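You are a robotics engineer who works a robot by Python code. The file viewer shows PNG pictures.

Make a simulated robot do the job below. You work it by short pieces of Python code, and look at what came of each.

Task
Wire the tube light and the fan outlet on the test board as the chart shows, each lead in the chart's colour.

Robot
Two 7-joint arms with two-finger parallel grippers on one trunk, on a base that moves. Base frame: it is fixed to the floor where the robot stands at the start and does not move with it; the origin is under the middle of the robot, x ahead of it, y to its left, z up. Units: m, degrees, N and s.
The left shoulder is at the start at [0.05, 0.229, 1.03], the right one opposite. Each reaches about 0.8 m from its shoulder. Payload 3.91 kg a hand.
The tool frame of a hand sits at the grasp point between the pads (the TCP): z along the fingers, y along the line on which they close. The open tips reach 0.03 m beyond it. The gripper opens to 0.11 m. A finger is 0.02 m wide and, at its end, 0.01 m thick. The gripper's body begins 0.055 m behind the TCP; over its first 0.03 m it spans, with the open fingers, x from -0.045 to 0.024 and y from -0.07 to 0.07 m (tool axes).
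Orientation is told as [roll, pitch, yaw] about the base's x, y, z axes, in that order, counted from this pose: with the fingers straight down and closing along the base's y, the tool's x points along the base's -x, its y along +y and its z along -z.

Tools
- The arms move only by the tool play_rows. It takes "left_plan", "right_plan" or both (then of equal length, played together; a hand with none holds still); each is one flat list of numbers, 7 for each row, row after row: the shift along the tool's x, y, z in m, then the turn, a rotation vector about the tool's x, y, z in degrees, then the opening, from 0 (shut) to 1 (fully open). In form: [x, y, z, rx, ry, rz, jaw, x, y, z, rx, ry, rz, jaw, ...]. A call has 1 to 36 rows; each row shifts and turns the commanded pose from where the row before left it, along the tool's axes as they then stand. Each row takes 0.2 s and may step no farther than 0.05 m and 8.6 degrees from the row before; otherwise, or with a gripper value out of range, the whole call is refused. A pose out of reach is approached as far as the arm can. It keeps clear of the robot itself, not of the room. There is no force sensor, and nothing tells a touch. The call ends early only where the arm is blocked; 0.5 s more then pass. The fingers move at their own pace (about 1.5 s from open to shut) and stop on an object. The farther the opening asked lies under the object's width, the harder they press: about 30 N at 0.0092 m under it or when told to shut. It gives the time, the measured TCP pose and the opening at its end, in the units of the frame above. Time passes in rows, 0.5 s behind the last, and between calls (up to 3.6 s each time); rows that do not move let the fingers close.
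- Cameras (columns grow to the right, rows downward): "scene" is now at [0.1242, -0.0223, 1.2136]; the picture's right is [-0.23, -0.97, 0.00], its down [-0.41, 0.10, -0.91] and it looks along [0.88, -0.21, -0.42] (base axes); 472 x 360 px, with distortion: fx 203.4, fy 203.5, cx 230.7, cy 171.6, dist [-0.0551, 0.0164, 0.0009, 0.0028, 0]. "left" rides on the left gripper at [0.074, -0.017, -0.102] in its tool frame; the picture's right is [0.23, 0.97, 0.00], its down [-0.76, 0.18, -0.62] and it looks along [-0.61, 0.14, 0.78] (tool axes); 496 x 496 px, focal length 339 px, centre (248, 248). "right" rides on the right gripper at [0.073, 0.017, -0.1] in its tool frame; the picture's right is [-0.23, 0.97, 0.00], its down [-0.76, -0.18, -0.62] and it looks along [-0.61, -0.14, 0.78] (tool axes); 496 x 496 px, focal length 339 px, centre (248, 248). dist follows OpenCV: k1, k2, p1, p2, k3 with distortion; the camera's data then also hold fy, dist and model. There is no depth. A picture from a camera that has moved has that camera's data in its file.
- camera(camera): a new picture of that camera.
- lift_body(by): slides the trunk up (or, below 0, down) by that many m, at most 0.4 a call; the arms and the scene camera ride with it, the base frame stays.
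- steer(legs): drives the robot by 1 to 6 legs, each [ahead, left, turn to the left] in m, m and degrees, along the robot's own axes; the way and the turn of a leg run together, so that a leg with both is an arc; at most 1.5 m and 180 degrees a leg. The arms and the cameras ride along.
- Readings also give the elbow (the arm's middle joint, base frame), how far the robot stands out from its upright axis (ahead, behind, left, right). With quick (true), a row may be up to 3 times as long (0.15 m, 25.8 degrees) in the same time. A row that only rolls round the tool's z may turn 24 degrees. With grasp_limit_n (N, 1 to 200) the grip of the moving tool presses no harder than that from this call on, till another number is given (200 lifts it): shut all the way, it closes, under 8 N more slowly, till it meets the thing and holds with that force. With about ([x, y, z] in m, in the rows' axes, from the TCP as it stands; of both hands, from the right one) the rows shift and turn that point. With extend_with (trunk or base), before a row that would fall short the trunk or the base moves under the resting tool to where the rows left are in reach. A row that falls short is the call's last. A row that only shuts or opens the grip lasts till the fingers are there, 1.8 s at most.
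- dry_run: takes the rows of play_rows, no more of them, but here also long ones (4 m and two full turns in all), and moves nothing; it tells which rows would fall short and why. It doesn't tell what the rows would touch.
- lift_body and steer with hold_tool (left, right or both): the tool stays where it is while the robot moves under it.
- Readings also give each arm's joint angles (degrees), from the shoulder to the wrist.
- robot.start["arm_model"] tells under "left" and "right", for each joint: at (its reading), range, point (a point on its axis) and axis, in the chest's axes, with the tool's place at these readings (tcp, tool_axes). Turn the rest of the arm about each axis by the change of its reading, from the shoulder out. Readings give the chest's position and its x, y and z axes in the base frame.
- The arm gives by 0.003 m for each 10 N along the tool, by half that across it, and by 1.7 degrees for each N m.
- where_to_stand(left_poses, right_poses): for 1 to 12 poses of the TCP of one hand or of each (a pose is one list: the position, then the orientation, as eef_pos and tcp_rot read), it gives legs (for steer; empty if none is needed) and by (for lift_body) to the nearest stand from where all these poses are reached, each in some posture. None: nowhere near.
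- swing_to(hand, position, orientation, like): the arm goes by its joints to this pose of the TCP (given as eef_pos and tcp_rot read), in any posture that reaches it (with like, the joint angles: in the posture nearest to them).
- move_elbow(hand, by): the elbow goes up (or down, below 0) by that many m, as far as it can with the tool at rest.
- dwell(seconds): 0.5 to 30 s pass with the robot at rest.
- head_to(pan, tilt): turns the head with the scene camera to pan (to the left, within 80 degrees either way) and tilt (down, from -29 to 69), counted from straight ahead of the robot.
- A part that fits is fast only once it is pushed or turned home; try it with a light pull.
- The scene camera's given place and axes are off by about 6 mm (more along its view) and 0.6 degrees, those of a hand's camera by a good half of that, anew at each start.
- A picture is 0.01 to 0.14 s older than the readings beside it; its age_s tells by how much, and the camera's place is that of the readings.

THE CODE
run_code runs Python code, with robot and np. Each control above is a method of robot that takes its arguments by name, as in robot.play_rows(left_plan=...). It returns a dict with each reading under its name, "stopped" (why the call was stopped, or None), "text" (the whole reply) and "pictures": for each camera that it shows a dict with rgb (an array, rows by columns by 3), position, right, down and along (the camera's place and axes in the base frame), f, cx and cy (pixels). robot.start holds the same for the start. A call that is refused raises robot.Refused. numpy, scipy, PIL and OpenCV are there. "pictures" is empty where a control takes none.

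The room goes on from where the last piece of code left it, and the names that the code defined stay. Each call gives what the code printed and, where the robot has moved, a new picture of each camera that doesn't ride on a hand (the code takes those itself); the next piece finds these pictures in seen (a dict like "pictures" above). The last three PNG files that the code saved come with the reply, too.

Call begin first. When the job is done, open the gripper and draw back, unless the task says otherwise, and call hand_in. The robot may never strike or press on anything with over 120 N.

Request:
begin()

```text
The code runs in /workdir/runs/start0.
time: 0.0
left_eef_pos: [0.51, 0.1959, 1.1105]
left_tcp_rot: [0.0, -0.1, 0.0]
left_finger_gap: 0.11
left_joint angles: [118.8, 28.6, -87.0, 65.7, -72.6, 115.2, -138.3]
left_elbow: [0.2965, 0.3616, 1.1646]
right_eef_pos: [0.3577, -0.2144, 1.1205]
right_tcp_rot: [0.1, -0.1, 0.1]
right_finger_gap: 0.1099
right_joint angles: [129.1, 47.9, -85.7, 101.9, -54.8, 115.2, -116.8]
right_elbow: [0.2203, -0.4458, 1.1714]
trunk travel left (down, up): [-0.25, 0.253]
robot x, y, heading: [-0.0014, -0.0039, -0.2]
stands out: [0.558, 0.295, 0.424, 0.509]
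chest position: [-0.0014, -0.0009, 1.0306]
chest axes: [[1.0, 0.0, 0.0], [0.0, 1.0, 0.0], [0.0, 0.0, 1.0]]
head pan, tilt: [-13.3, 24.9]
at 0 s; pictures: scene
```

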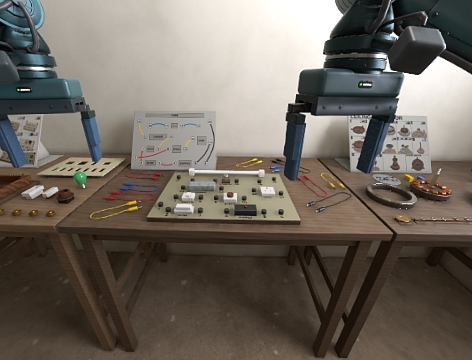

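```python
import json, cv2
from PIL import Image
print({k:(v if k not in('pictures','text') else None) for k,v in robot.start.items()})
for c in ['left','right','scene']:
    r=robot.camera(camera=c)
    p=r['pictures'][c]
    print({k:v for k,v in p.items() if k!='rgb'})
    Image.fromarray(p['rgb']).resize((p['rgb'].shape[1]*2,p['rgb'].shape[0]*2),Image.LANCZOS).save(c+'.png')
print(r['text'])
```

```text
{'stopped': None, 'text': None, 'time': 0.0, 'left_eef_pos': [0.51, 0.1959, 1.1105], 'left_tcp_rot': [0.0, -0.1, 0.0], 'left_finger_gap': 0.11, 'left_joint angles': [118.8, 28.6, -87.0, 65.7, -72.6, 115.2, -138.3], 'left_elbow': [0.2965, 0.3616, 1.1646], 'right_eef_pos': [0.3577, -0.2144, 1.1205], 'right_tcp_rot': [0.1, -0.1, 0.1], 'right_finger_gap': 0.1099, 'right_joint angles': [129.1, 47.9, -85.7, 101.9, -54.8, 115.2, -116.8], 'right_elbow': [0.2203, -0.4458, 1.1714], 'trunk travel left (down, up)': [-0.25, 0.253], 'robot x, y, heading': [-0.0014, -0.0039, -0.2], 'stands out': [0.558, 0.295, 0.424, 0.509], 'chest position': [-0.0014, -0.0009, 1.0306], 'chest axes': [[1.0, 0.0, 0.0], [0.0, 1.0, 0.0], [0.0, 0.0, 1.0]], 'head pan, tilt': [-13.3, 24.9], 'pictures': None, 'arm_model': {'left': {'at': [118.75, 28.6, -86.98, 65.65, -72.62, 115.16, -138.33], 'range': [[-66.0, 170.0], [-23.0, 147.0], [-147.0, 147.0], [2.0, 144.0], [-164.0, 164.0], [-115.0, 115.0], [-172.0, 172.0]], 'point': [[0.05, 0.1646, 0.0], [0.05, 0.229, 0.0], [0.1216, 0.2735, 0.0393], [0.2965, 0.3599, 0.1364], [0.3722, 0.3181, 0.1827], [0.5101, 0.1954, 0.2695], [0.5102, 0.1954, 0.2145]], 'axis': [[0.0, -1.0, 0.0], [-0.481, 0.0, 0.8767], [-0.7697, -0.4788, -0.4223], [0.5024, -0.0462, -0.8634], [-0.6761, 0.6014, -0.4257], [0.6643, 0.7474, 0.0007], [-0.0008, -0.0002, 1.0]], 'slides': [False, False, False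, False, False, False, False], 'tcp': [0.5103, 0.1955, 0.0795], 'tool_axes': [[-1.0, -0.0007, -0.0008], [-0.0007, 1.0, 0.0002], [0.0008, 0.0002, -1.0]]}, 'right': {'at': [129.1, 47.9, -85.74, 101.93, -54.77, 115.16, -116.83], 'range': [[-66.0, 170.0], [-23.0, 147.0], [-147.0, 147.0], [2.0, 144.0], [-164.0, 164.0], [-115.0, 115.0], [-172.0, 172.0]], 'point': [[0.05, -0.1646, 0.0], [0.05, -0.229, 0.0], [0.0984, -0.298, 0.0393], [0.2218, -0.4456, 0.1416], [0.2734, -0.3799, 0.1929], [0.3567, -0.2151, 0.2797], [0.3567, -0.2151, 0.2247]], 'axis': [[0.0, -1.0, 0.0], [0.6307, 0.0, -0.776], [0.5203, -0.742, 0.4228], [-0.6717, -0.0498, 0.7391], [0.4084, 0.8075, 0.4256], [-0.8924, 0.4513, 0.0], [0.0002, 0.0004, -1.0]], 'slides': [False, False, False, False, False, False, False], 'tcp': [0.3568, -0.2151, 0.0897], 'tool_axes': [[-1.0, -0.0001, -0.0002], [-0.0001, 1.0, 0.0004], [0.0002, 0.0004, -1.0]]}}}
{'position': array([0.4368, 0.1797, 1.2101]), 'right': array([-0.2281,  0.9737, -0.0011]), 'down': array([0.7601, 0.1787, 0.6248]), 'along': array([ 0.6086,  0.1416, -0.7807]), 'f': 338.9, 'cx': 248.0, 'cy': 248.0, 'age_s': 0.106}
{'position': array([ 0.2834, -0.1989,  1.2214]), 'right': array([ 2.279e-01,  9.737e-01, -1.000e-04]), 'down': array([ 0.7618, -0.1783,  0.6228]), 'along': array([ 0.6064, -0.1421, -0.7824]), 'f': 338.9, 'cx': 248.0, 'cy': 248.0, 'age_s': 0.107}
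{'position': array([ 0.1242, -0.0223,  1.2136]), 'right': array([-0.2293, -0.9733,  0.    ]), 'down': array([-0.4099,  0.0966, -0.907 ]), 'along': array([ 0.8828, -0.208 , -0.4211]), 'f': 203.4, 'cx': 230.7, 'cy': 171.6, 'fy': 203.5, 'dist': array([-0.0551,  0.0164,  0.0009,  0.0028,  0.    ]), 'model': 'radial', 'age_s': 0.081}
taken
at 0 s; pictures: left.png, right.png, scene.png
```

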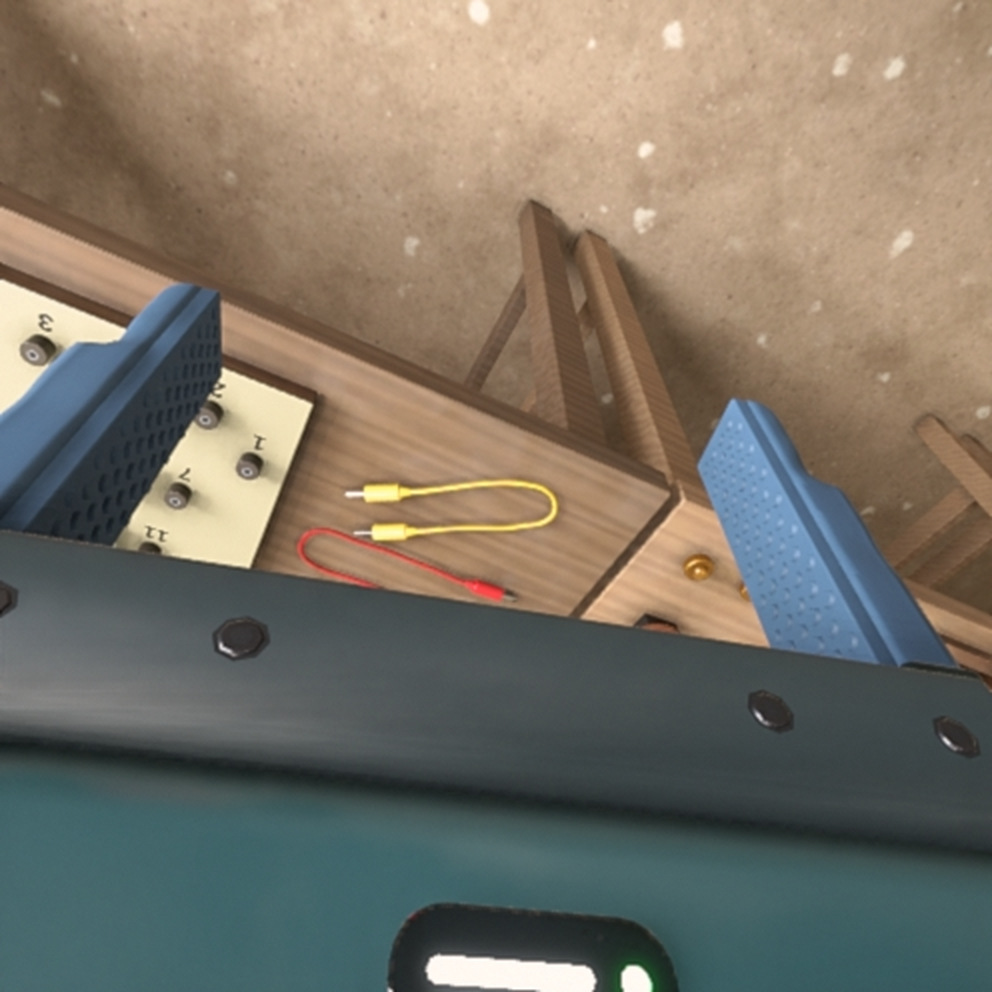

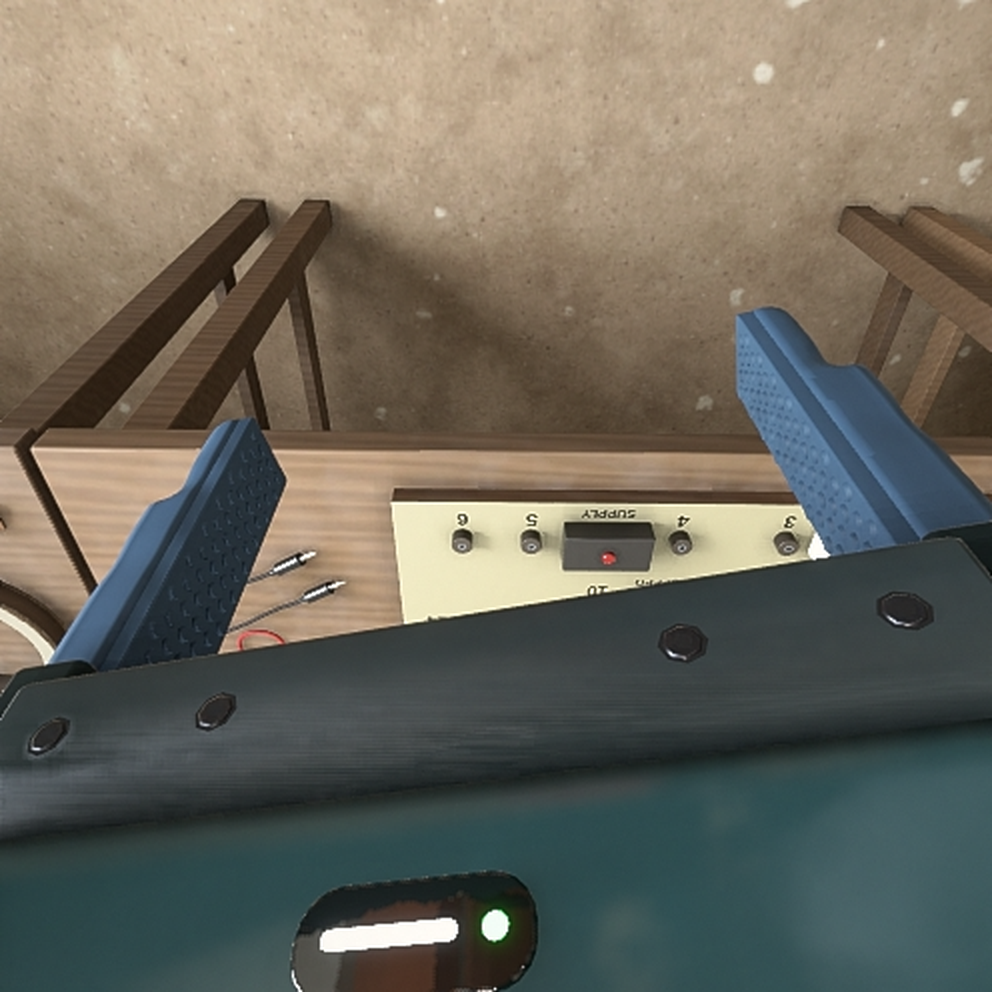

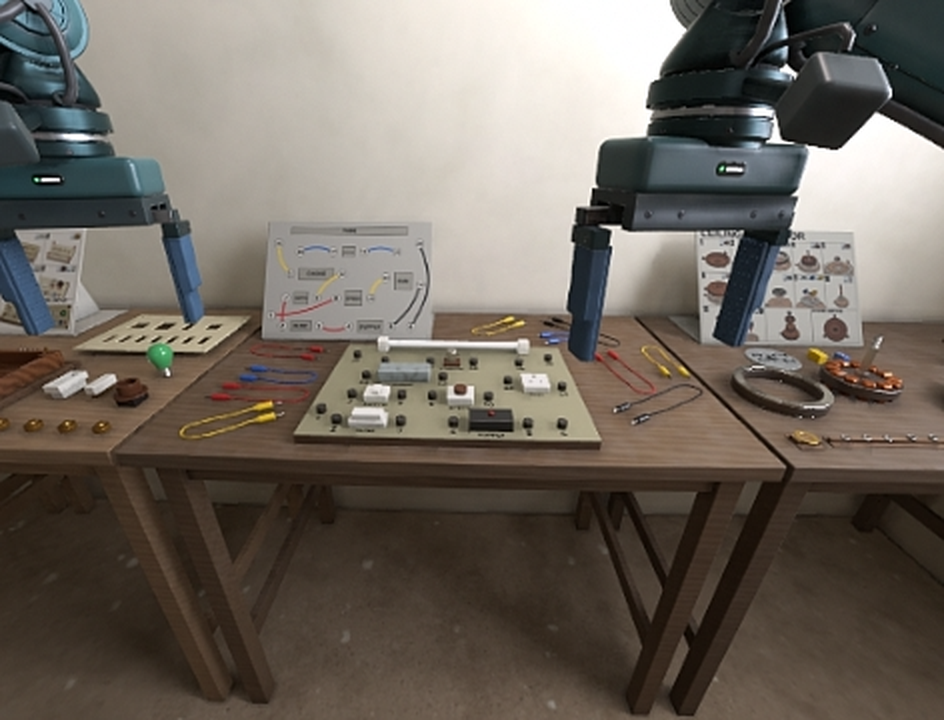

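```python
from scipy.spatial.transform import Rotation as Rot
np.set_printoptions(precision=4,suppress=True,linewidth=150)
def snap(c):
    r=robot.camera(camera=c); p=r['pictures'][c]; p=dict(p); p['name']=c
    p['read']={k:v for k,v in r.items() if k not in('pictures','text')}
    return p
def ray(p,uv):
    u,v=uv
    if 'dist' in p:
        K=np.array([[p['f'],0,p['cx']],[0,p['fy'],p['cy']],[0,0,1]])
        x,y=cv2.undistortPoints(np.array([[[u,v]]],float),K,np.array(p['dist'],float))[0,0]
    else:
        x=(u-p['cx'])/p['f'];y=(v-p['cy'])/p['f']
    d=x*np.array(p['right'])+y*np.array(p['down'])+np.array(p['along'])
    return np.array(p['position'],float),d/np.linalg.norm(d)
def onz(p,uv,z):
    o,d=ray(p,uv); return o+d*(z-o[2])/d[2]
def proj(p,X):
    X=np.atleast_2d(X)-p['position']
    c=np.stack([X@p['right'],X@p['down'],X@p['along']],1)
    if 'dist' in p:
        K=np.array([[p['f'],0,p['cx']],[0,p['fy'],p['cy']],[0,0,1]])
        return cv2.projectPoints(c,np.zeros(3),np.zeros(3),K,np.array(p['dist'],float))[0][:,0]
    return np.stack([p['cx']+p['f']*c[:,0]/c[:,2],p['cy']+p['f']*c[:,1]/c[:,2]],1)
def tri(obs):
    A=np.zeros((3,3));b=np.zeros(3);rs=[]
    for p,uv in obs:
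        o,d=ray(p,uv);M=np.eye(3)-np.outer(d,d);A+=M;b+=M@o;rs.append((o,M))
    X=np.linalg.solve(A,b)
    return X,np.array([np.linalg.norm(M@(X-o)) for o,M in rs])
def show(p,fn,box=None,s=2,rot=False):
    im=Image.fromarray(p['rgb'])
    if box: im=im.crop(box)
    im=im.resize((int(im.width*s),int(im.height*s)),Image.BICUBIC)
    if rot: im=im.rotate(180)
    im.save(fn)
S0=snap('scene');L0=snap('left');R0=snap('right')
print(S0['read'])
print(tri([(S0,(147,217)),(L0,(157,201))]))
print(tri([(S0,(300,220)),(R0,(196,251))]))
print(tri([(S0,(57,225.5)),(L0,(336,243))]))
print(tri([(S0,(392,232)),(R0,(17,224))]))
```

```text
{'stopped': None, 'taken': ''}
(array([0.6915, 0.1163, 0.8152]), array([0.003, 0.003]))
(array([ 0.5991, -0.3644,  0.7899]), array([0.0056, 0.0056]))
(array([0.7006, 0.3779, 0.8188]), array([0.005, 0.005]))
(array([ 0.5008, -0.6479,  0.7594]), array([0.007, 0.007]))
at 0 s; pictures: none, as the robot has not moved
```

```python
r=robot.head_to(pan=0,tilt=69); print(r['text'])
S=snap('scene'); show(S,'a.png')
```

```text
time: 1.5
left_eef_pos: [0.51, 0.1958, 1.1105]
left_tcp_rot: [0.0, -0.1, 0.0]
left_finger_gap: 0.11
left_joint angles: [118.8, 28.6, -87.0, 65.7, -72.6, 115.2, -138.3]
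left_elbow: [0.2965, 0.3616, 1.1646]
right_eef_pos: [0.3576, -0.2144, 1.1205]
right_tcp_rot: [0.1, -0.1, 0.1]
right_finger_gap: 0.1099
right_joint angles: [129.1, 47.9, -85.7, 101.9, -54.8, 115.2, -116.8]
right_elbow: [0.2203, -0.4458, 1.1714]
trunk travel left (down, up): [-0.25, 0.253]
robot x, y, heading: [-0.0014, -0.0039, -0.2]
stands out: [0.558, 0.295, 0.424, 0.509]
chest position: [-0.0014, -0.0009, 1.0306]
chest axes: [[1.0, 0.0, 0.0], [0.0, 1.0, 0.0], [0.0, 0.0, 1.0]]
head pan, tilt: [-0.1, 68.7]
at 2 s; pictures: scene, a.png
```

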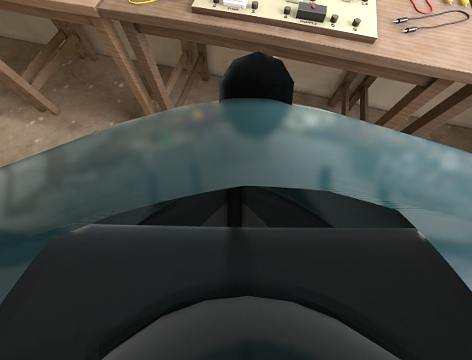

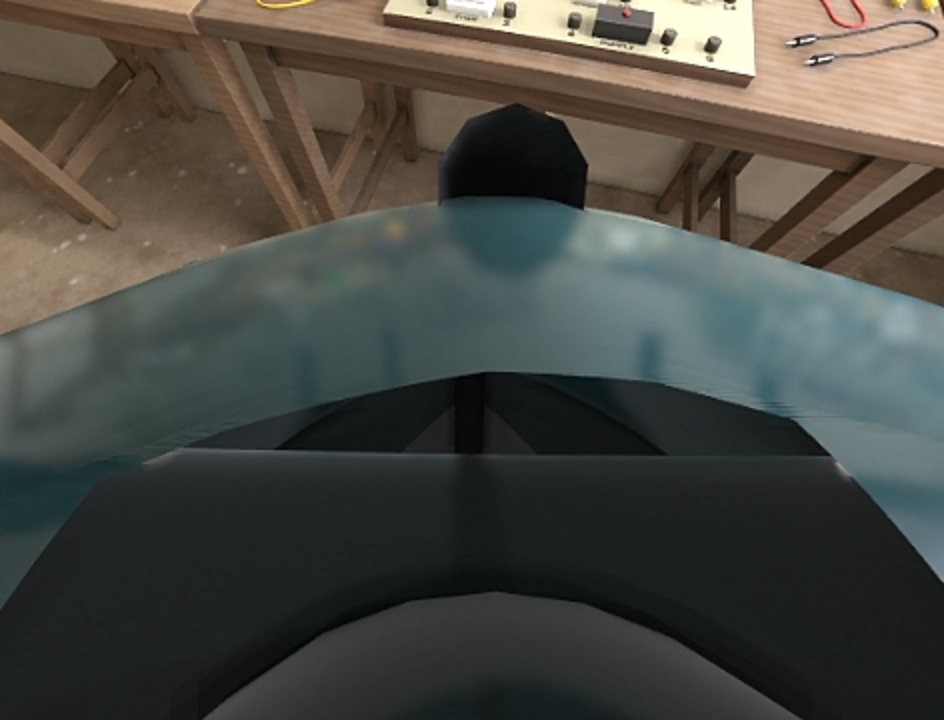

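```python
r=robot.head_to(pan=0,tilt=35)
r=robot.lift_body(by=0.08)
r=robot.steer(legs=[[0,0,-11],[0.22,0.0,0]]); print(r['text'])
S1=snap('scene'); show(S1,'a.png',s=2.5)
```

```text
time: 7.2
left_eef_pos: [0.7523, 0.0508, 1.1893]
left_tcp_rot: [0.1, 0.0, -11.2]
left_finger_gap: 0.11
left_joint angles: [118.8, 28.6, -87.1, 65.6, -72.6, 115.1, -138.4]
left_elbow: [0.5745, 0.2538, 1.2494]
right_eef_pos: [0.5223, -0.3232, 1.1993]
right_tcp_rot: [-0.1, 0.0, -11.2]
right_finger_gap: 0.1099
right_joint angles: [129.2, 47.9, -85.8, 101.9, -54.7, 115.2, -116.9]
right_elbow: [0.3453, -0.5234, 1.2556]
trunk travel left (down, up): [-0.33, 0.173]
robot x, y, heading: [0.2116, -0.0422, -11.3]
stands out: [0.559, 0.295, 0.423, 0.509]
chest position: [0.2136, -0.0413, 1.1097]
chest axes: [[0.9809, -0.1944, -0.0004], [0.1944, 0.9809, 0.0], [0.0004, -0.0001, 1.0]]
head pan, tilt: [-0.1, 35.0]
at 7 s; pictures: scene, a.png
```

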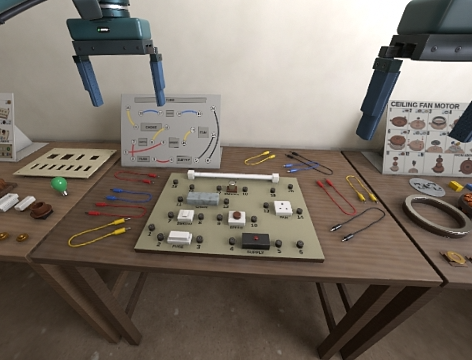

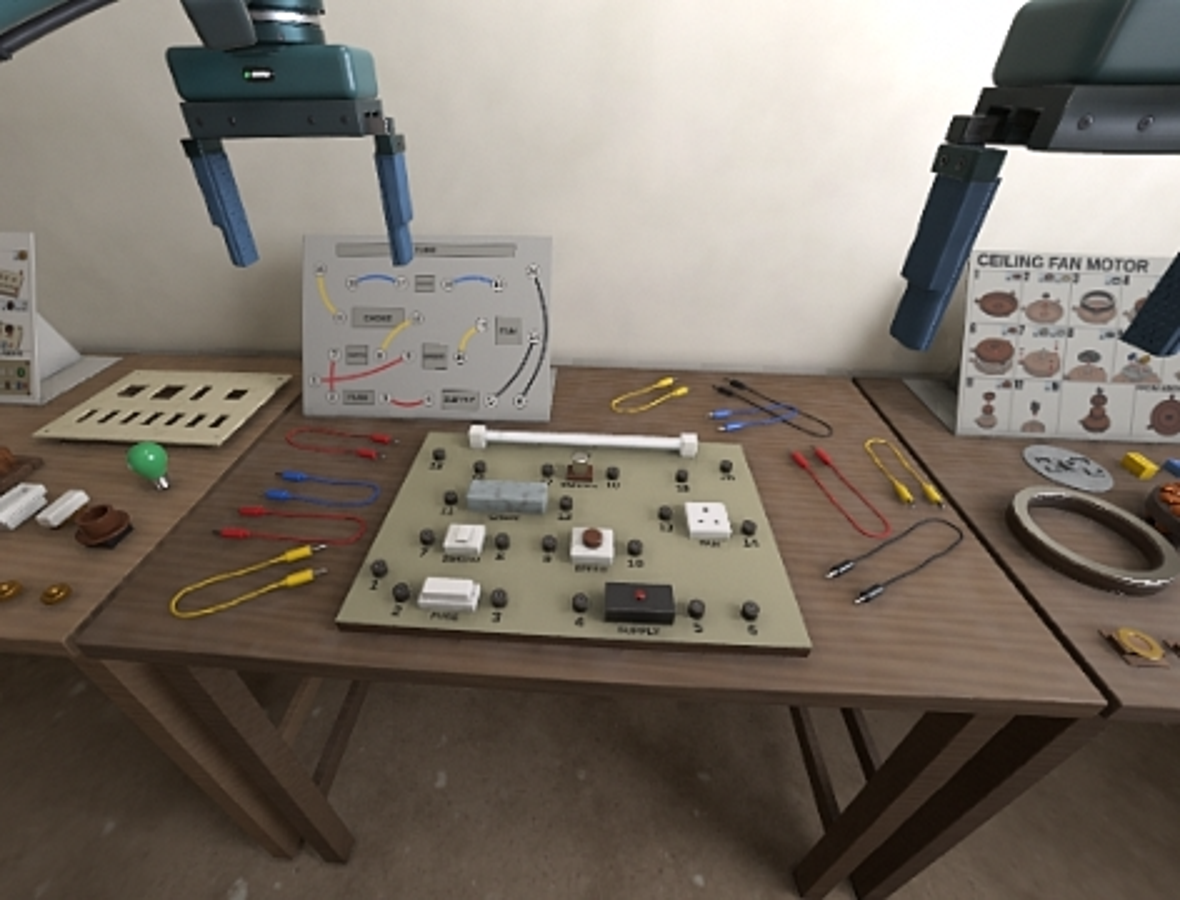

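```python
R00=np.diag([-1.,1,-1])
def rpy2R(e): return Rot.from_euler('xyz',e,degrees=True).as_matrix()@R00
def R2rpy(R): return Rot.from_matrix(R@R00.T).as_euler('xyz',degrees=True)
ST={}
def upd(r):
    for k,v in r.items():
        if k not in('pictures',): ST[k]=v
    return r
upd(r)
def pose(h): return np.array(ST[h+'_eef_pos'],float),rpy2R(ST[h+'_tcp_rot'])
JAW={'left':1.0,'right':1.0}
def rows_between(p0,R0,p1,R1,jaw,step=0.03,ang=7.0,nmin=1):
    rv=Rot.from_matrix(R0.T@R1).as_rotvec()
    n=max(nmin,int(np.ceil(np.linalg.norm(p1-p0)/step-1e-9)),int(np.ceil(np.degrees(np.linalg.norm(rv))/ang-1e-9)))
    rows=[];R=R0.copy();dR=Rot.from_rotvec(rv/n).as_matrix()
    for i in range(n):
        rows.append(list(R.T@((p1-p0)/n))+list(np.degrees(rv/n))+[jaw]);R=R@dR
    return rows
def flat(rows): return [float(x) for r_ in rows for x in r_]
def dry(h,p1,R1):
    p0,R0=pose(h); rows=rows_between(p0,R0,np.array(p1,float),R1,JAW[h],step=0.045,ang=8)
    return robot.dry_run(**{h+'_plan':flat(rows[:36])})['text']
for nm,a,b in [('chartTL',(134,111),(303/2.5,235/2.5)),('chartTR',(216,111),(552/2.5,237/2.5)),('chartBL',(130.5,169),(303/2.5,417/2.5)),('chartBR',(217,169.5),(551/2.5,420/2.5)),
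   ('bNL',(147,217),(336/2.5,621/2.5)),('bNR',(300,220),(811/2.5,648/2.5)),('bFL',(174,171.5),(429/2.5,432/2.5)),('bFR',(279,173),(741/2.5,444/2.5))]:
    print(nm,tri([(S0,a),(S1,b)]))
```

```text
chartTL (array([1.3116, 0.2273, 1.059 ]), array([0.0005, 0.0005]))
chartTR (array([ 1.1973, -0.1962,  1.0569]), array([0.0003, 0.0003]))
chartBL (array([1.1155, 0.2523, 0.8089]), array([0.0007, 0.0007]))
chartBR (array([ 1.041 , -0.1654,  0.7958]), array([0.0026, 0.0026]))
bNL (array([0.6852, 0.118 , 0.8176]), array([0.0008, 0.0008]))
bNR (array([ 0.5639, -0.3462,  0.8164]), array([0.0011, 0.0011]))
bFL (array([1.0167, 0.0372, 0.8167]), array([0.0019, 0.0019]))
bFR (array([ 0.8888, -0.4295,  0.818 ]), array([0.0008, 0.0008]))
at 7 s; pictures: none, as the robot has not moved
```

```python
HD=-14.7
OT=np.array([0.7886,-0.155,0.0]); RT=Rot.from_euler('z',HD,degrees=True).as_matrix()
def W(u,v,z): return OT+RT@np.array([u,v,z])
def T(X): return (np.asarray(X)-OT)@RT
def ori(yaw,tilt,roll=0):
    # yaw relative to the board heading; tilt>0: fingers point ahead
    return Rot.from_euler('xyz',[roll,-tilt,yaw+HD],degrees=True).as_matrix()@R00
def play(h,rows,**kw):
    r=None
    for i in range(0,len(rows),36):
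        r=upd(robot.play_rows(**{h+'_plan':flat(rows[i:i+36])},**kw))
        if r['stopped']: print('STOPPED',r['stopped']); break
    return r
def goto(h,p1,R1=None,jaw=None,step=0.03,ang=7.0,**kw):
    p0,R0=pose(h); p1=np.array(p1,float)
    if R1 is None: R1=R0
    if jaw is not None: JAW[h]=jaw
    r=play(h,rows_between(p0,R0,p1,R1,JAW[h],step,ang),**kw)
    p,R=pose(h)
    print(h,'at T',T(p),'err mm',(p-p1)*1e3,'rot err %.2f'%np.degrees(np.linalg.norm(Rot.from_matrix(R1.T@R).as_rotvec())),'gap',ST[h+'_finger_gap'],'q',ST[h+'_joint angles'])
    return r
print(T(pose('left')[0]),T(pose('right')[0]),T([1.15,0.03,0.93]),T([0.2116,-0.0422,0]))
print(dry('left',W(0.02,0.27,1.09),ori(-10,45)))
```

```text
[-0.0873  0.1899  1.1893] [-0.2149 -0.2303  1.1993] [0.3026 0.2707 0.93  ] [-0.5867 -0.0373  0.    ]
every row is in reach
at 7 s; pictures: scene
```

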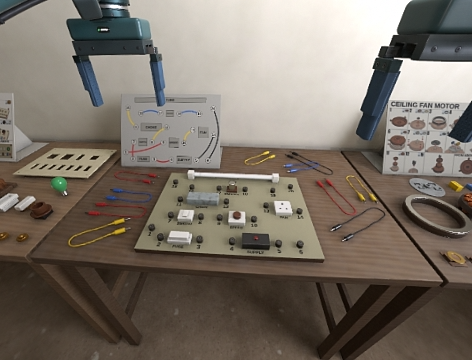

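```python
goto('left',W(0.04,0.27,1.07),ori(-13,42))
P=snap('left'); show(P,'a.png',box=(0,0,496,330),s=2.6,rot=True); Lc1=P
```

```text
left at T [0.0417 0.2696 1.0706] err mm [ 1.4946 -0.812   0.6   ] rot err 0.29 gap 0.11 q [102.6, 48.8, -90.5, 81.4, -96.0, 60.0, -160.8]
at 9 s; pictures: scene, a.png
```

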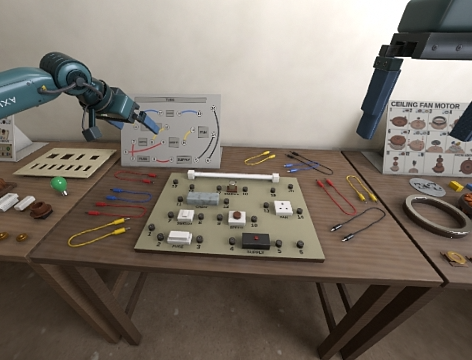

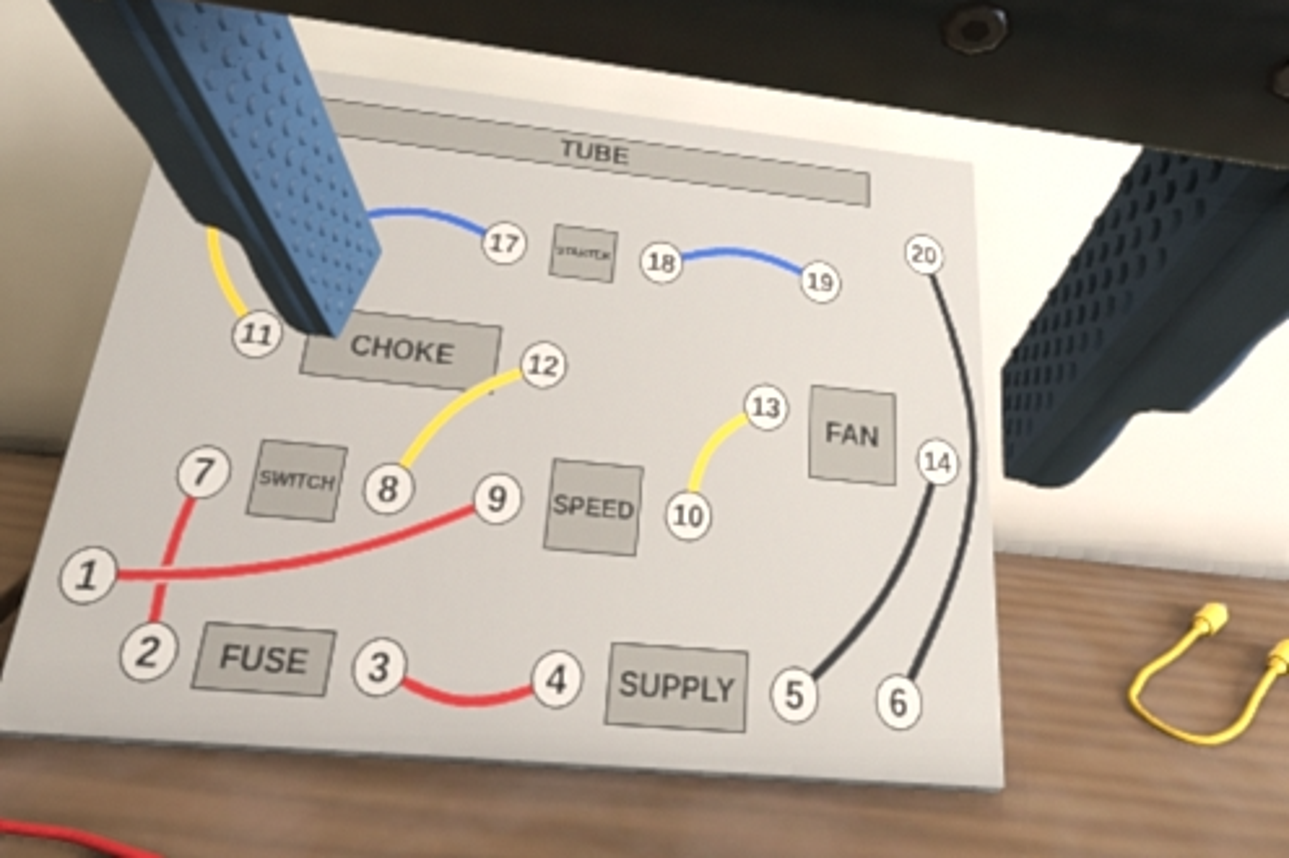

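```python
goto('left',W(0.04,0.37,1.07),ori(-13,42))
P=snap('left'); show(P,'a.png',box=(0,0,496,330),s=2.4,rot=True); Lc2=P
goto('left',W(-0.08,0.34,1.0),ori(-13,-15))
P=snap('left'); show(P,'b.png',box=(0,0,496,330),s=2.6,rot=True); La=P
goto('left',W(-0.08,0.12,1.0),ori(-13,-15))
P=snap('left'); show(P,'c.png',box=(0,0,496,330),s=2.6,rot=True); Lb=P
```

```text
left at T [0.0377 0.3379 1.0712] err mm [-10.3811 -30.4388   1.2   ] rot err 0.18 gap 0.11 q [103.2, 54.2, -91.8, 76.8, -89.6, 58.6, -172.4]
left at T [0.018  0.339  1.0574] err mm [ 94.5037 -25.8717  57.4   ] rot err 47.81 gap 0.11 q [98.4, 53.0, -84.1, 75.9, -92.1, 70.9, -172.2]
left at T [-0.082   0.1213  1.0013] err mm [-1.5695  1.7272  1.3   ] rot err 0.30 gap 0.11 q [99.4, 20.9, -92.8, 68.7, -74.3, 106.6, -147.3]
at 13 s; pictures: scene, a.png, b.png, c.png
```

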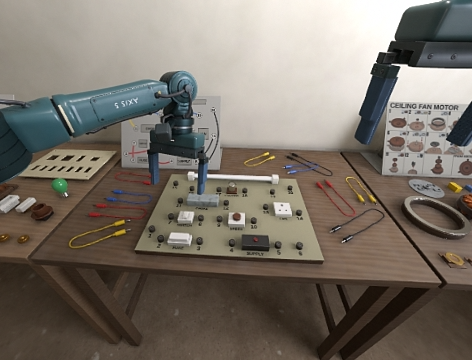

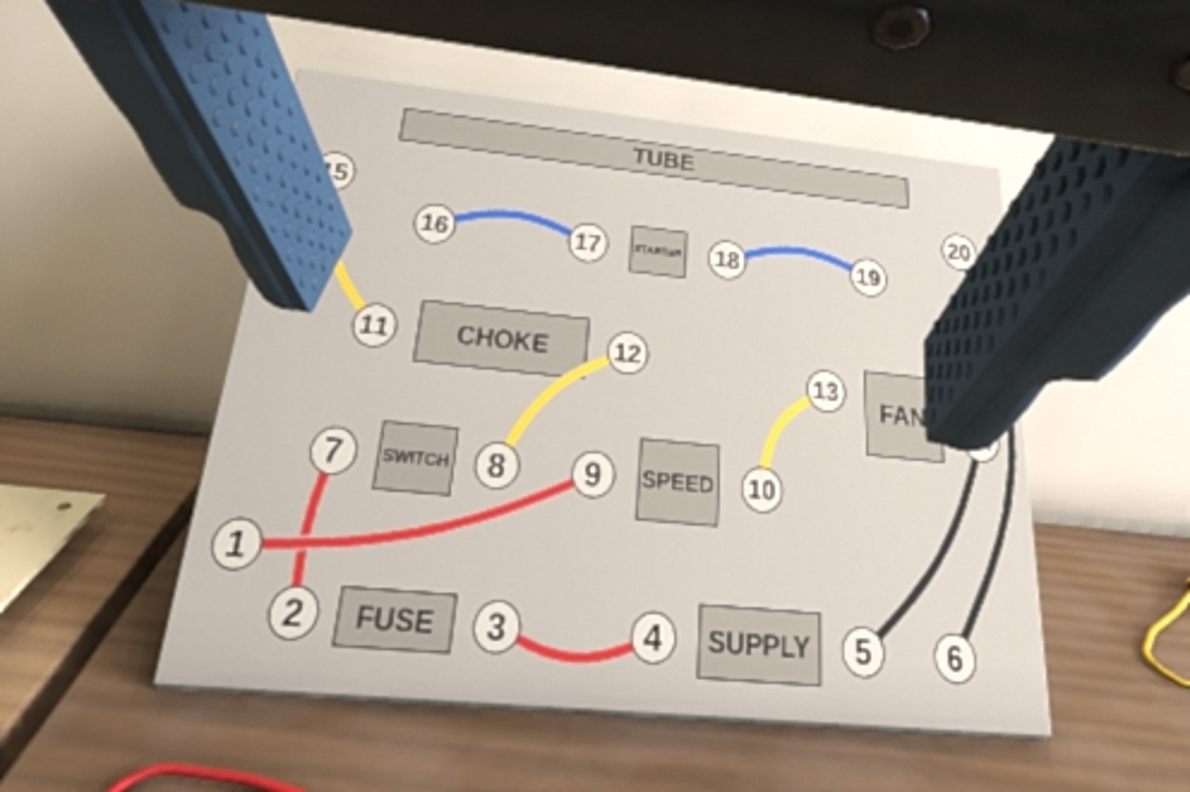

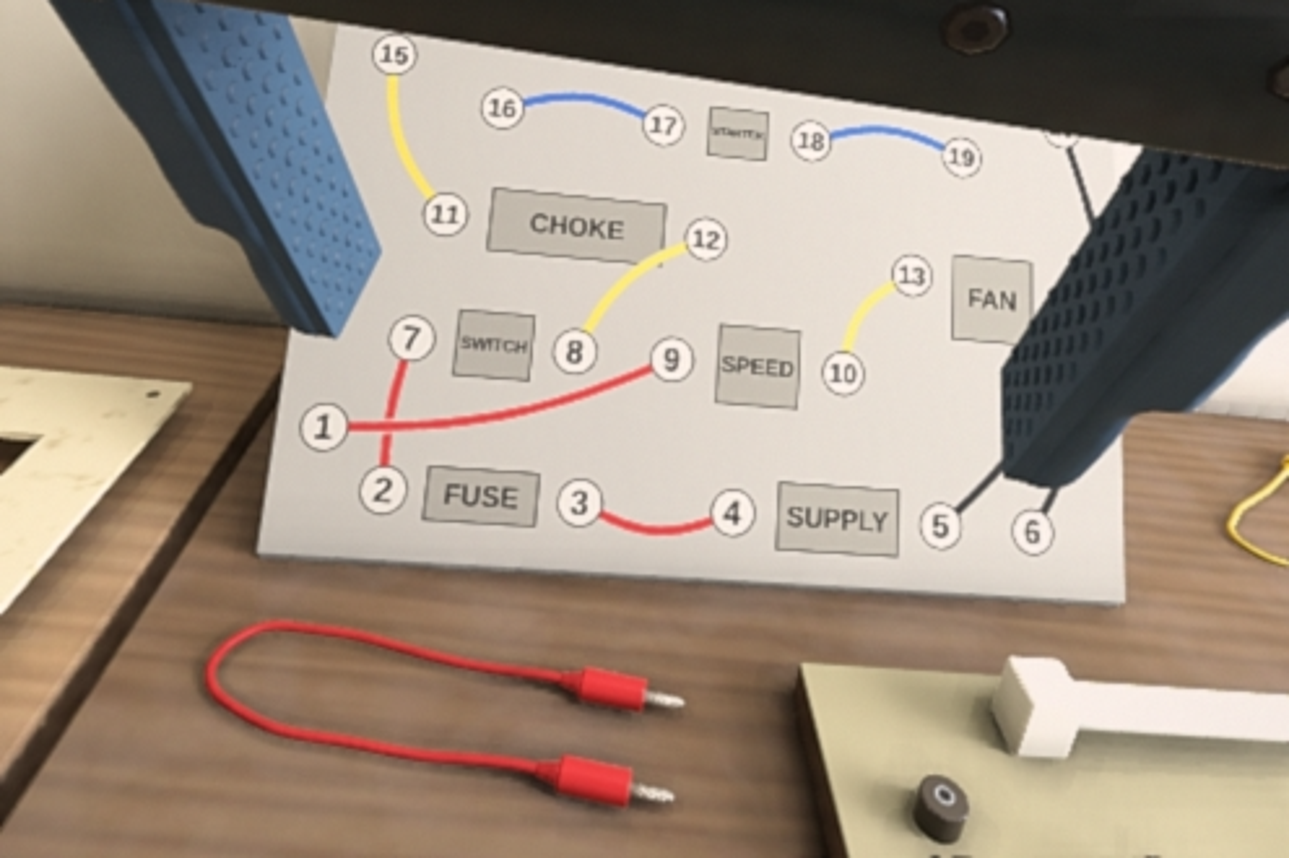

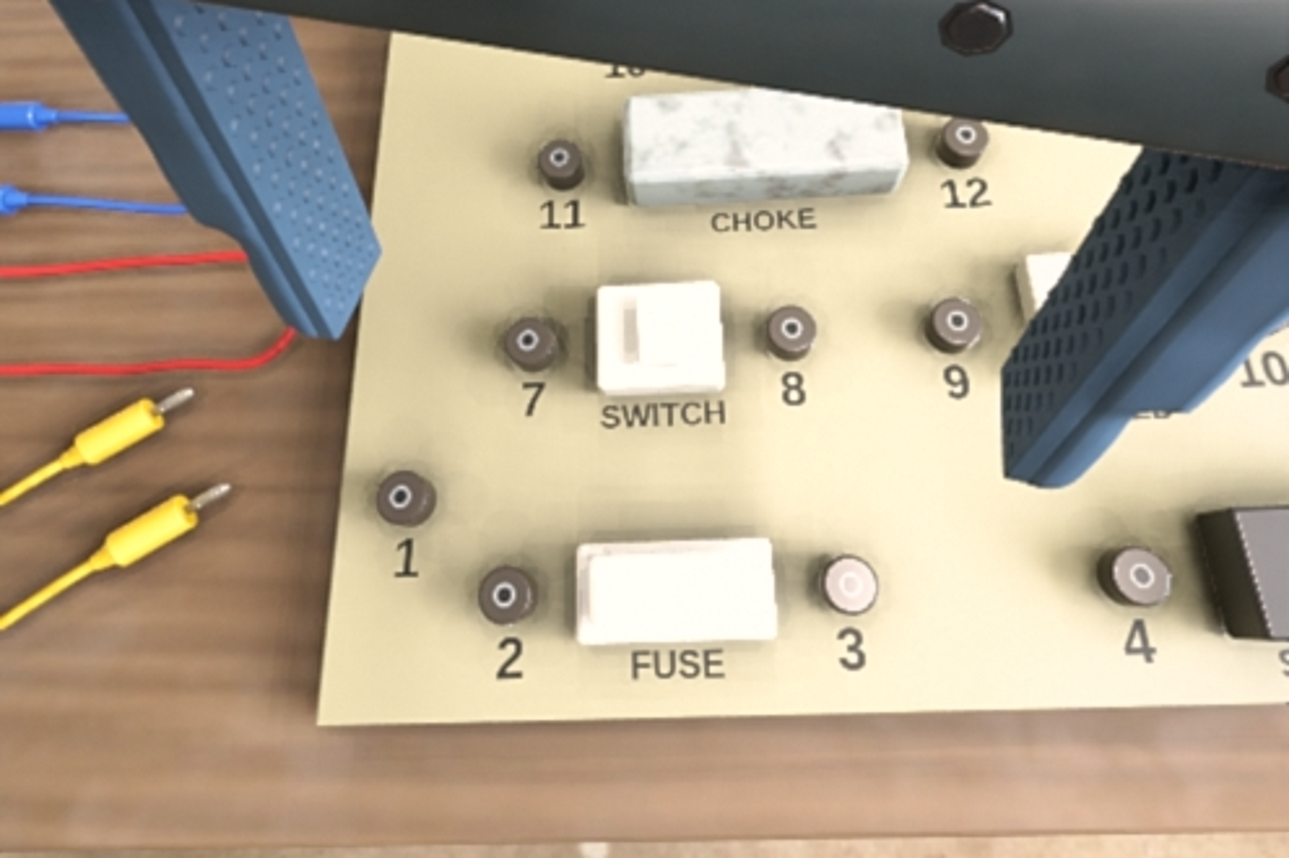

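```python
print(ST['text'])
AM=robot.start['arm_model']
def skew(a): return np.array([[0,-a[2],a[1]],[a[2],0,-a[0]],[-a[1],a[0],0]])
MOD={}
for h in AM:
    m=AM[h]; ax=np.array(m['axis'],float); ax/=np.linalg.norm(ax,axis=1)[:,None]
    U,_,Vt=np.linalg.svd(np.array(m['tool_axes']).T)
    MOD[h]=dict(at=np.radians(m['at']),ax=ax,pt=np.array(m['point'],float),tcp=np.array(m['tcp']),R=U@Vt,lim=np.radians(m['range']),K=[skew(a) for a in ax])
def fk(h,q,full=False):
    m=MOD[h];R=np.eye(3);t=np.zeros(3);P=[];A=[]
    for i in range(7):
        P.append(R@m['pt'][i]+t);A.append(R@m['ax'][i])
        d=q[i]-m['at'][i];K=m['K'][i];Ri=np.eye(3)+np.sin(d)*K+(1-np.cos(d))*K@K
        t=t+R@(m['pt'][i]-Ri@m['pt'][i]);R=R@Ri
    p=R@m['tcp']+t;Rt=R@m['R']
    if full: return p,Rt,np.array(P),np.array(A)
    return p,Rt
def chest():
    return np.array(ST['chest position']),np.array(ST['chest axes']).T
def qnow(h): return np.radians(ST[h+'_joint angles'])
c,Rc=chest()
for h in ['left','right']:
    p,R=fk(h,qnow(h)); print(h,c+Rc@p,pose(h)[0],R2rpy(Rc@R),ST[h+'_tcp_rot'])
    p,R,P,A=fk(h,np.zeros(7),True); print(p,R,P,A,sep='\n')
```

```text
time: 13.1
left_eef_pos: [0.7401, -0.0169, 1.0013]
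left_tcp_rot: [0.3, 15.0, -27.7]
left_finger_gap: 0.11
left_joint angles: [99.4, 20.9, -92.8, 68.7, -74.3, 106.6, -147.3]
left_elbow: [0.6104, 0.2051, 1.1621]
right_eef_pos: [0.5224, -0.3234, 1.1995]
right_tcp_rot: [-0.1, 0.0, -11.2]
right_finger_gap: 0.1099
right_joint angles: [128.8, 48.4, -86.0, 102.8, -55.0, 114.5, -116.7]
right_elbow: [0.3441, -0.5223, 1.2523]
left joints allow a turn about the tool's z of: [20.0, -330.0]
trunk travel left (down, up): [-0.334, 0.169]
robot x, y, heading: [0.2121, -0.0423, -11.3]
stands out: [0.613, 0.295, 0.385, 0.511]
chest position: [0.2135, -0.0419, 1.1159]
chest axes: [[0.9809, -0.1944, 0.0001], [0.1944, 0.9809, -0.0001], [-0.0001, 0.0001, 1.0]]
head pan, tilt: [-0.1, 34.9]
left [ 0.7403 -0.0162  1.002 ] [ 0.7401 -0.0169  1.0013] [  0.3777  14.9448 -27.6718] [0.3, 15.0, -27.7]
[ 0.05    0.2291 -0.8   ]
[[-1.      0.0001  0.0003]
 [ 0.0001  1.      0.0001]
 [-0.0003  0.0001 -1.    ]]
[[ 0.05    0.1646  0.    ]
 [ 0.05    0.229   0.    ]
 [ 0.05    0.229  -0.093 ]
 [ 0.07    0.2289 -0.31  ]
 [ 0.05    0.229  -0.406 ]
 [ 0.0501  0.229  -0.61  ]
 [ 0.05    0.229  -0.665 ]]
[[ 0.     -1.      0.    ]
 [ 1.      0.      0.    ]
 [-0.     -0.0001  1.    ]
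 [-0.0001 -1.     -0.0001]
 [-0.0001 -0.0002  1.    ]
 [-0.0002 -1.     -0.0001]
 [-0.0003 -0.0001  1.    ]]
right [ 0.5215 -0.3225  1.2008] [ 0.5224 -0.3234  1.1995] [  0.1105  -0.0494 -11.2836] [-0.1, 0.0, -11.2]
[ 0.0501 -0.2292 -0.8   ]
[[-1.      0.0001  0.0001]
 [ 0.0001  1.     -0.0001]
 [-0.0001 -0.0001 -1.    ]]
[[ 0.05   -0.1646  0.    ]
 [ 0.05   -0.229   0.    ]
 [ 0.05   -0.229  -0.093 ]
 [ 0.07   -0.2291 -0.31  ]
 [ 0.0499 -0.2291 -0.4059]
 [ 0.05   -0.2291 -0.61  ]
 [ 0.05   -0.2291 -0.665 ]]
[[ 0.     -1.      0.    ]
 [-1.      0.     -0.    ]
 [-0.     -0.     -1.    ]
 [ 0.     -1.      0.0001]
 [ 0.     -0.0001 -1.    ]
 [-0.0001 -1.      0.0001]
 [ 0.0001 -0.0001 -1.    ]]
at 13 s; pictures: none, as the robot has not moved
```

```python
def goto(h,p1,R1=None,jaw=None,step=0.03,ang=7.0,check=True,quiet=False,**kw):
    p0,R0=pose(h); p1=np.array(p1,float)
    if R1 is None: R1=R0
    if jaw is not None: JAW[h]=jaw
    rows=rows_between(p0,R0,p1,R1,JAW[h],step,ang)
    if check:
        t=robot.dry_run(**{h+'_plan':flat(rows[:36])})['text']
        if not t.startswith('every row'): raise RuntimeError('dry run: '+t)
    r=play(h,rows,**kw)
    p,R=pose(h)
    if not quiet: print(h,'T',T(p),'err',np.round((p-p1)*1e3,1),'rot %.2f'%np.degrees(np.linalg.norm(Rot.from_matrix(R1.T@R).as_rotvec())),'gap',ST[h+'_finger_gap'],'q',ST[h+'_joint angles'])
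    return r
PICS=[]
def hs(h):
    p=snap(h); p['tp'],p['tR']=pose(h); p['q']=qnow(h); p['gap']=ST[h+'_finger_gap']; p['id']=len(PICS); PICS.append(p); return p
def ortho(p,u0,u1,v0,v1,z,res=0.0005):
    us=np.arange(u1,u0,-res);vs=np.arange(v1,v0,-res)
    U,V=np.meshgrid(us,vs,indexing='ij')
    X=OT+np.stack([U.ravel(),V.ravel(),np.full(U.size,z)],1)@RT.T
    uv=proj(p,X).astype(np.float32)
    uv[((X-p['position'])@p['along'])<0.01]=-1000
    return cv2.remap(p['rgb'],uv[:,0].reshape(U.shape),uv[:,1].reshape(U.shape),cv2.INTER_CUBIC)
def grid(im,u1,v1,res,stepm=0.05):
    im=im.copy();H,Wd=im.shape[:2]
    for k in range(-40,40):
        y=int(round((u1-k*stepm)/res)); x=int(round((v1-k*stepm)/res))
        if 0<=y<H: cv2.line(im,(0,y),(12,y),(255,255,255),1);cv2.putText(im,'%.2f'%(k*stepm),(14,y+4),0,0.4,(255,255,255),1)
        if 0<=x<Wd: cv2.line(im,(x,0),(x,12),(255,255,255),1);cv2.putText(im,'%.2f'%(k*stepm),(x-14,24),0,0.4,(255,255,255),1)
    return im
P=hs('left')
goto('left',W(-0.05,0.37,1.08),ori(15,-12)); P1=hs('left'); show(P1,'a.png',box=(0,0,496,330),s=2.4,rot=True)
goto('left',W(0.05,0.37,1.08),ori(15,-12)); P2=hs('left'); show(P2,'b.png',box=(0,0,496,330),s=2.4,rot=True)
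```

```text
left T [-0.0483  0.3704  1.0774] err [ 1.8 -0.1 -2.6] rot 0.43 gap 0.11 q [108.4, 33.7, -98.9, 38.1, -77.8, 114.3, -162.9]
Traceback (most recent call last):
  File "code10", line 33, in <module>
    goto('left',W(0.05,0.37,1.08),ori(15,-12)); P2=hs('left'); show(P2,'b.png',box=(0,0,496,330),s=2.4,rot=True)
    ~~~~^^^^^^^^^^^^^^^^^^^^^^^^^^^^^^^^^^^^^^
  File "code10", line 9, in goto
    if not t.startswith('every row'): raise RuntimeError('dry run: '+t)
                                      ^^^^^^^^^^^^^^^^^^^^^^^^^^^^^^^^^
RuntimeError: dry run: left hand would fall short: row 1, 2, 3, 4 (row 1: joint 6, 7 at its end (1 is at the shoulder); short by 0.004 m and 0.0 degrees; no clear posture reaches the last pose from here; it does with the base 0.1 m ahead and 0.0 to the left and the trunk moved by 0.15; with extend_with the robot looks for a place from which the rows are in reach)
at 15 s; pictures: scene, a.png
```

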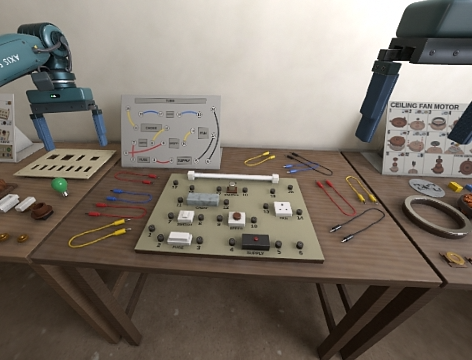

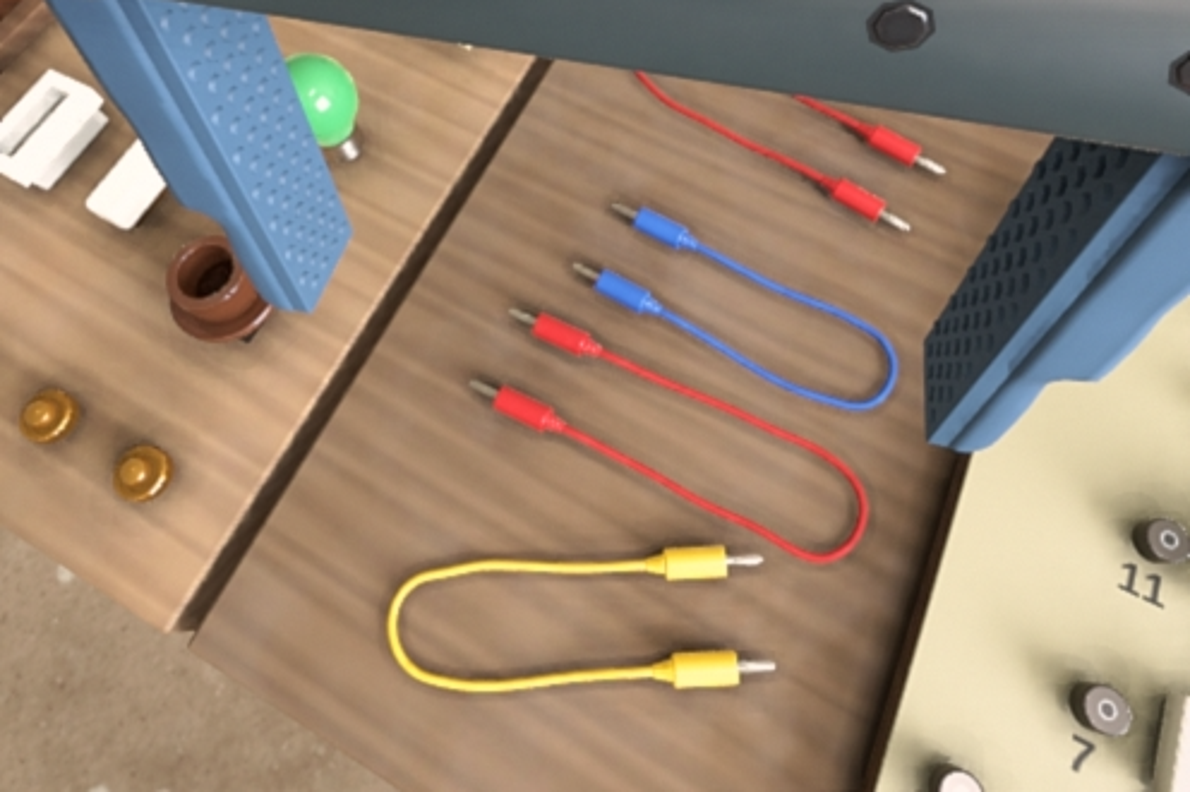

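```python
goto('right',W(-0.2,-0.2,1.15),ori(-80,0))
goto('right',W(-0.2,-0.2,1.15),ori(-165,5))
P=hs('right'); show(P,'a.png',box=(0,0,496,330),s=2.4,rot=True)
print(ST['text'])
```

```text
right T [-0.2011 -0.1995  1.1496] err [-0.9  0.8 -0.4] rot 0.25 gap 0.1099 q [141.2, 43.8, -110.6, 106.6, -51.4, 96.2, -38.0]
right T [-0.1995 -0.2012  1.15  ] err [ 0.2 -1.3  0. ] rot 0.31 gap 0.1099 q [149.0, 38.1, -124.0, 102.9, -42.9, 93.6, 39.4]
time: 21.4
left_eef_pos: [0.8358, 0.2152, 1.077]
left_tcp_rot: [-0.4, 12.0, 0.4]
left_finger_gap: 0.11
left_joint angles: [108.2, 33.9, -98.9, 38.6, -77.7, 114.1, -162.7]
left_elbow: [0.5883, 0.2748, 1.1928]
right_eef_pos: [0.5446, -0.299, 1.15]
right_tcp_rot: [-0.2, -5.1, -179.9]
right_finger_gap: 0.1099
right_joint angles: [149.0, 38.1, -124.0, 102.9, -42.9, 93.6, 39.4]
right_elbow: [0.3199, -0.4804, 1.33]
right joints allow a turn about the tool's z of: [140.0, -220.0]
trunk travel left (down, up): [-0.334, 0.169]
robot x, y, heading: [0.2121, -0.0423, -11.3]
stands out: [0.642, 0.295, 0.448, 0.48]
chest position: [0.2123, -0.042, 1.1142]
chest axes: [[0.9809, -0.1944, 0.0001], [0.1944, 0.9809, 0.0001], [-0.0001, -0.0001, 1.0]]
head pan, tilt: [-0.1, 34.9]
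at 21 s; pictures: scene, a.png
```

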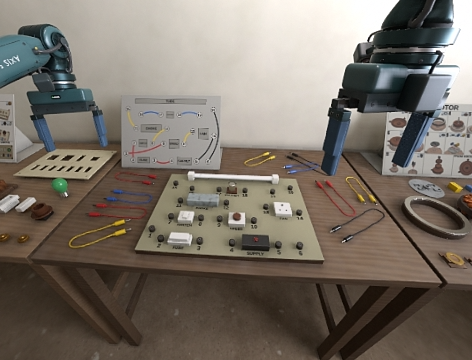

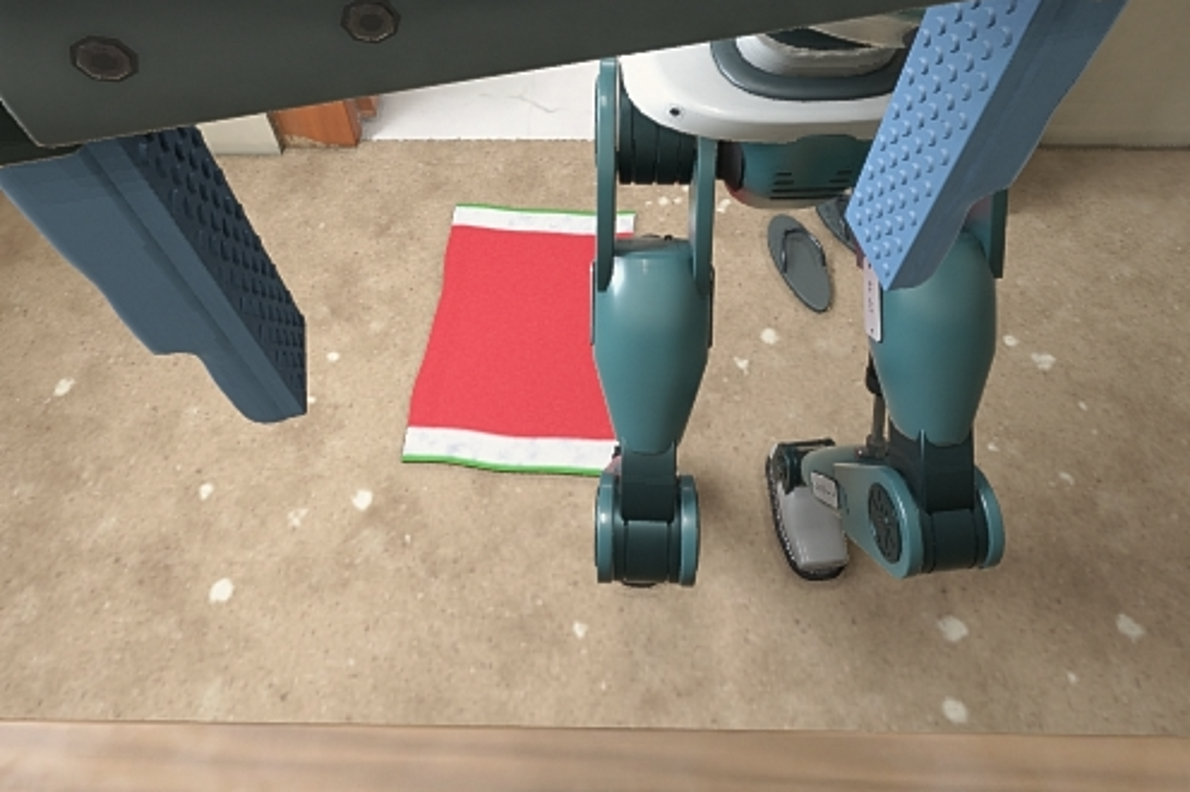

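```python
def base_T():
    x,y,hd=ST['robot x, y, heading']; return T([x,y,0])[:2],hd-HD
def stand(u,v,yaw=0,**kw):
    x,y,hd=ST['robot x, y, heading']; d=W(u,v,0)[:2]-np.array([x,y]); a=np.radians(hd)
    ah=d@[np.cos(a),np.sin(a)];lf=d@[-np.sin(a),np.cos(a)]; tn=yaw+HD-hd
    legs=[[float(ah),float(lf),0.0]]
    if abs(tn)>0.7: legs.append([0,0,float(tn)])
    r=upd(robot.steer(legs=legs,**kw)); print('stand',base_T(),r['stopped'],'chest',T(chest()[0]))
upd(robot.lift_body(by=0.08))
stand(-0.50,0.0)
upd(robot.head_to(pan=0,tilt=45))
print(ST['text'])
S2=snap('scene'); show(S2,'a.png',s=2.5)
```

```text
stand (array([-0.5032, -0.0036]), -0.40000000000000036) None chest [-0.5019 -0.0016  1.194 ]
time: 25.9
left_eef_pos: [0.9387, 0.1875, 1.157]
left_tcp_rot: [-0.3, 12.2, -3.4]
left_finger_gap: 0.11
left_joint angles: [108.9, 33.7, -101.0, 38.4, -76.2, 113.6, -162.9]
left_elbow: [0.6969, 0.2641, 1.2765]
right_eef_pos: [0.6142, -0.3068, 1.2298]
right_tcp_rot: [0.0, -5.2, 176.5]
right_finger_gap: 0.1099
right_joint angles: [149.2, 38.0, -124.1, 102.9, -42.7, 93.6, 39.1]
right_elbow: [0.3811, -0.4724, 1.4088]
trunk travel left (down, up): [-0.414, 0.089]
robot x, y, heading: [0.3011, -0.0307, -15.1]
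stands out: [0.642, 0.295, 0.448, 0.479]
chest position: [0.3027, -0.0288, 1.194]
chest axes: [[0.9659, -0.2591, 0.0], [0.2591, 0.9659, 0.0], [0.0, 0.0, 1.0]]
head pan, tilt: [-0.1, 45.0]
at 26 s; pictures: scene, a.png
```

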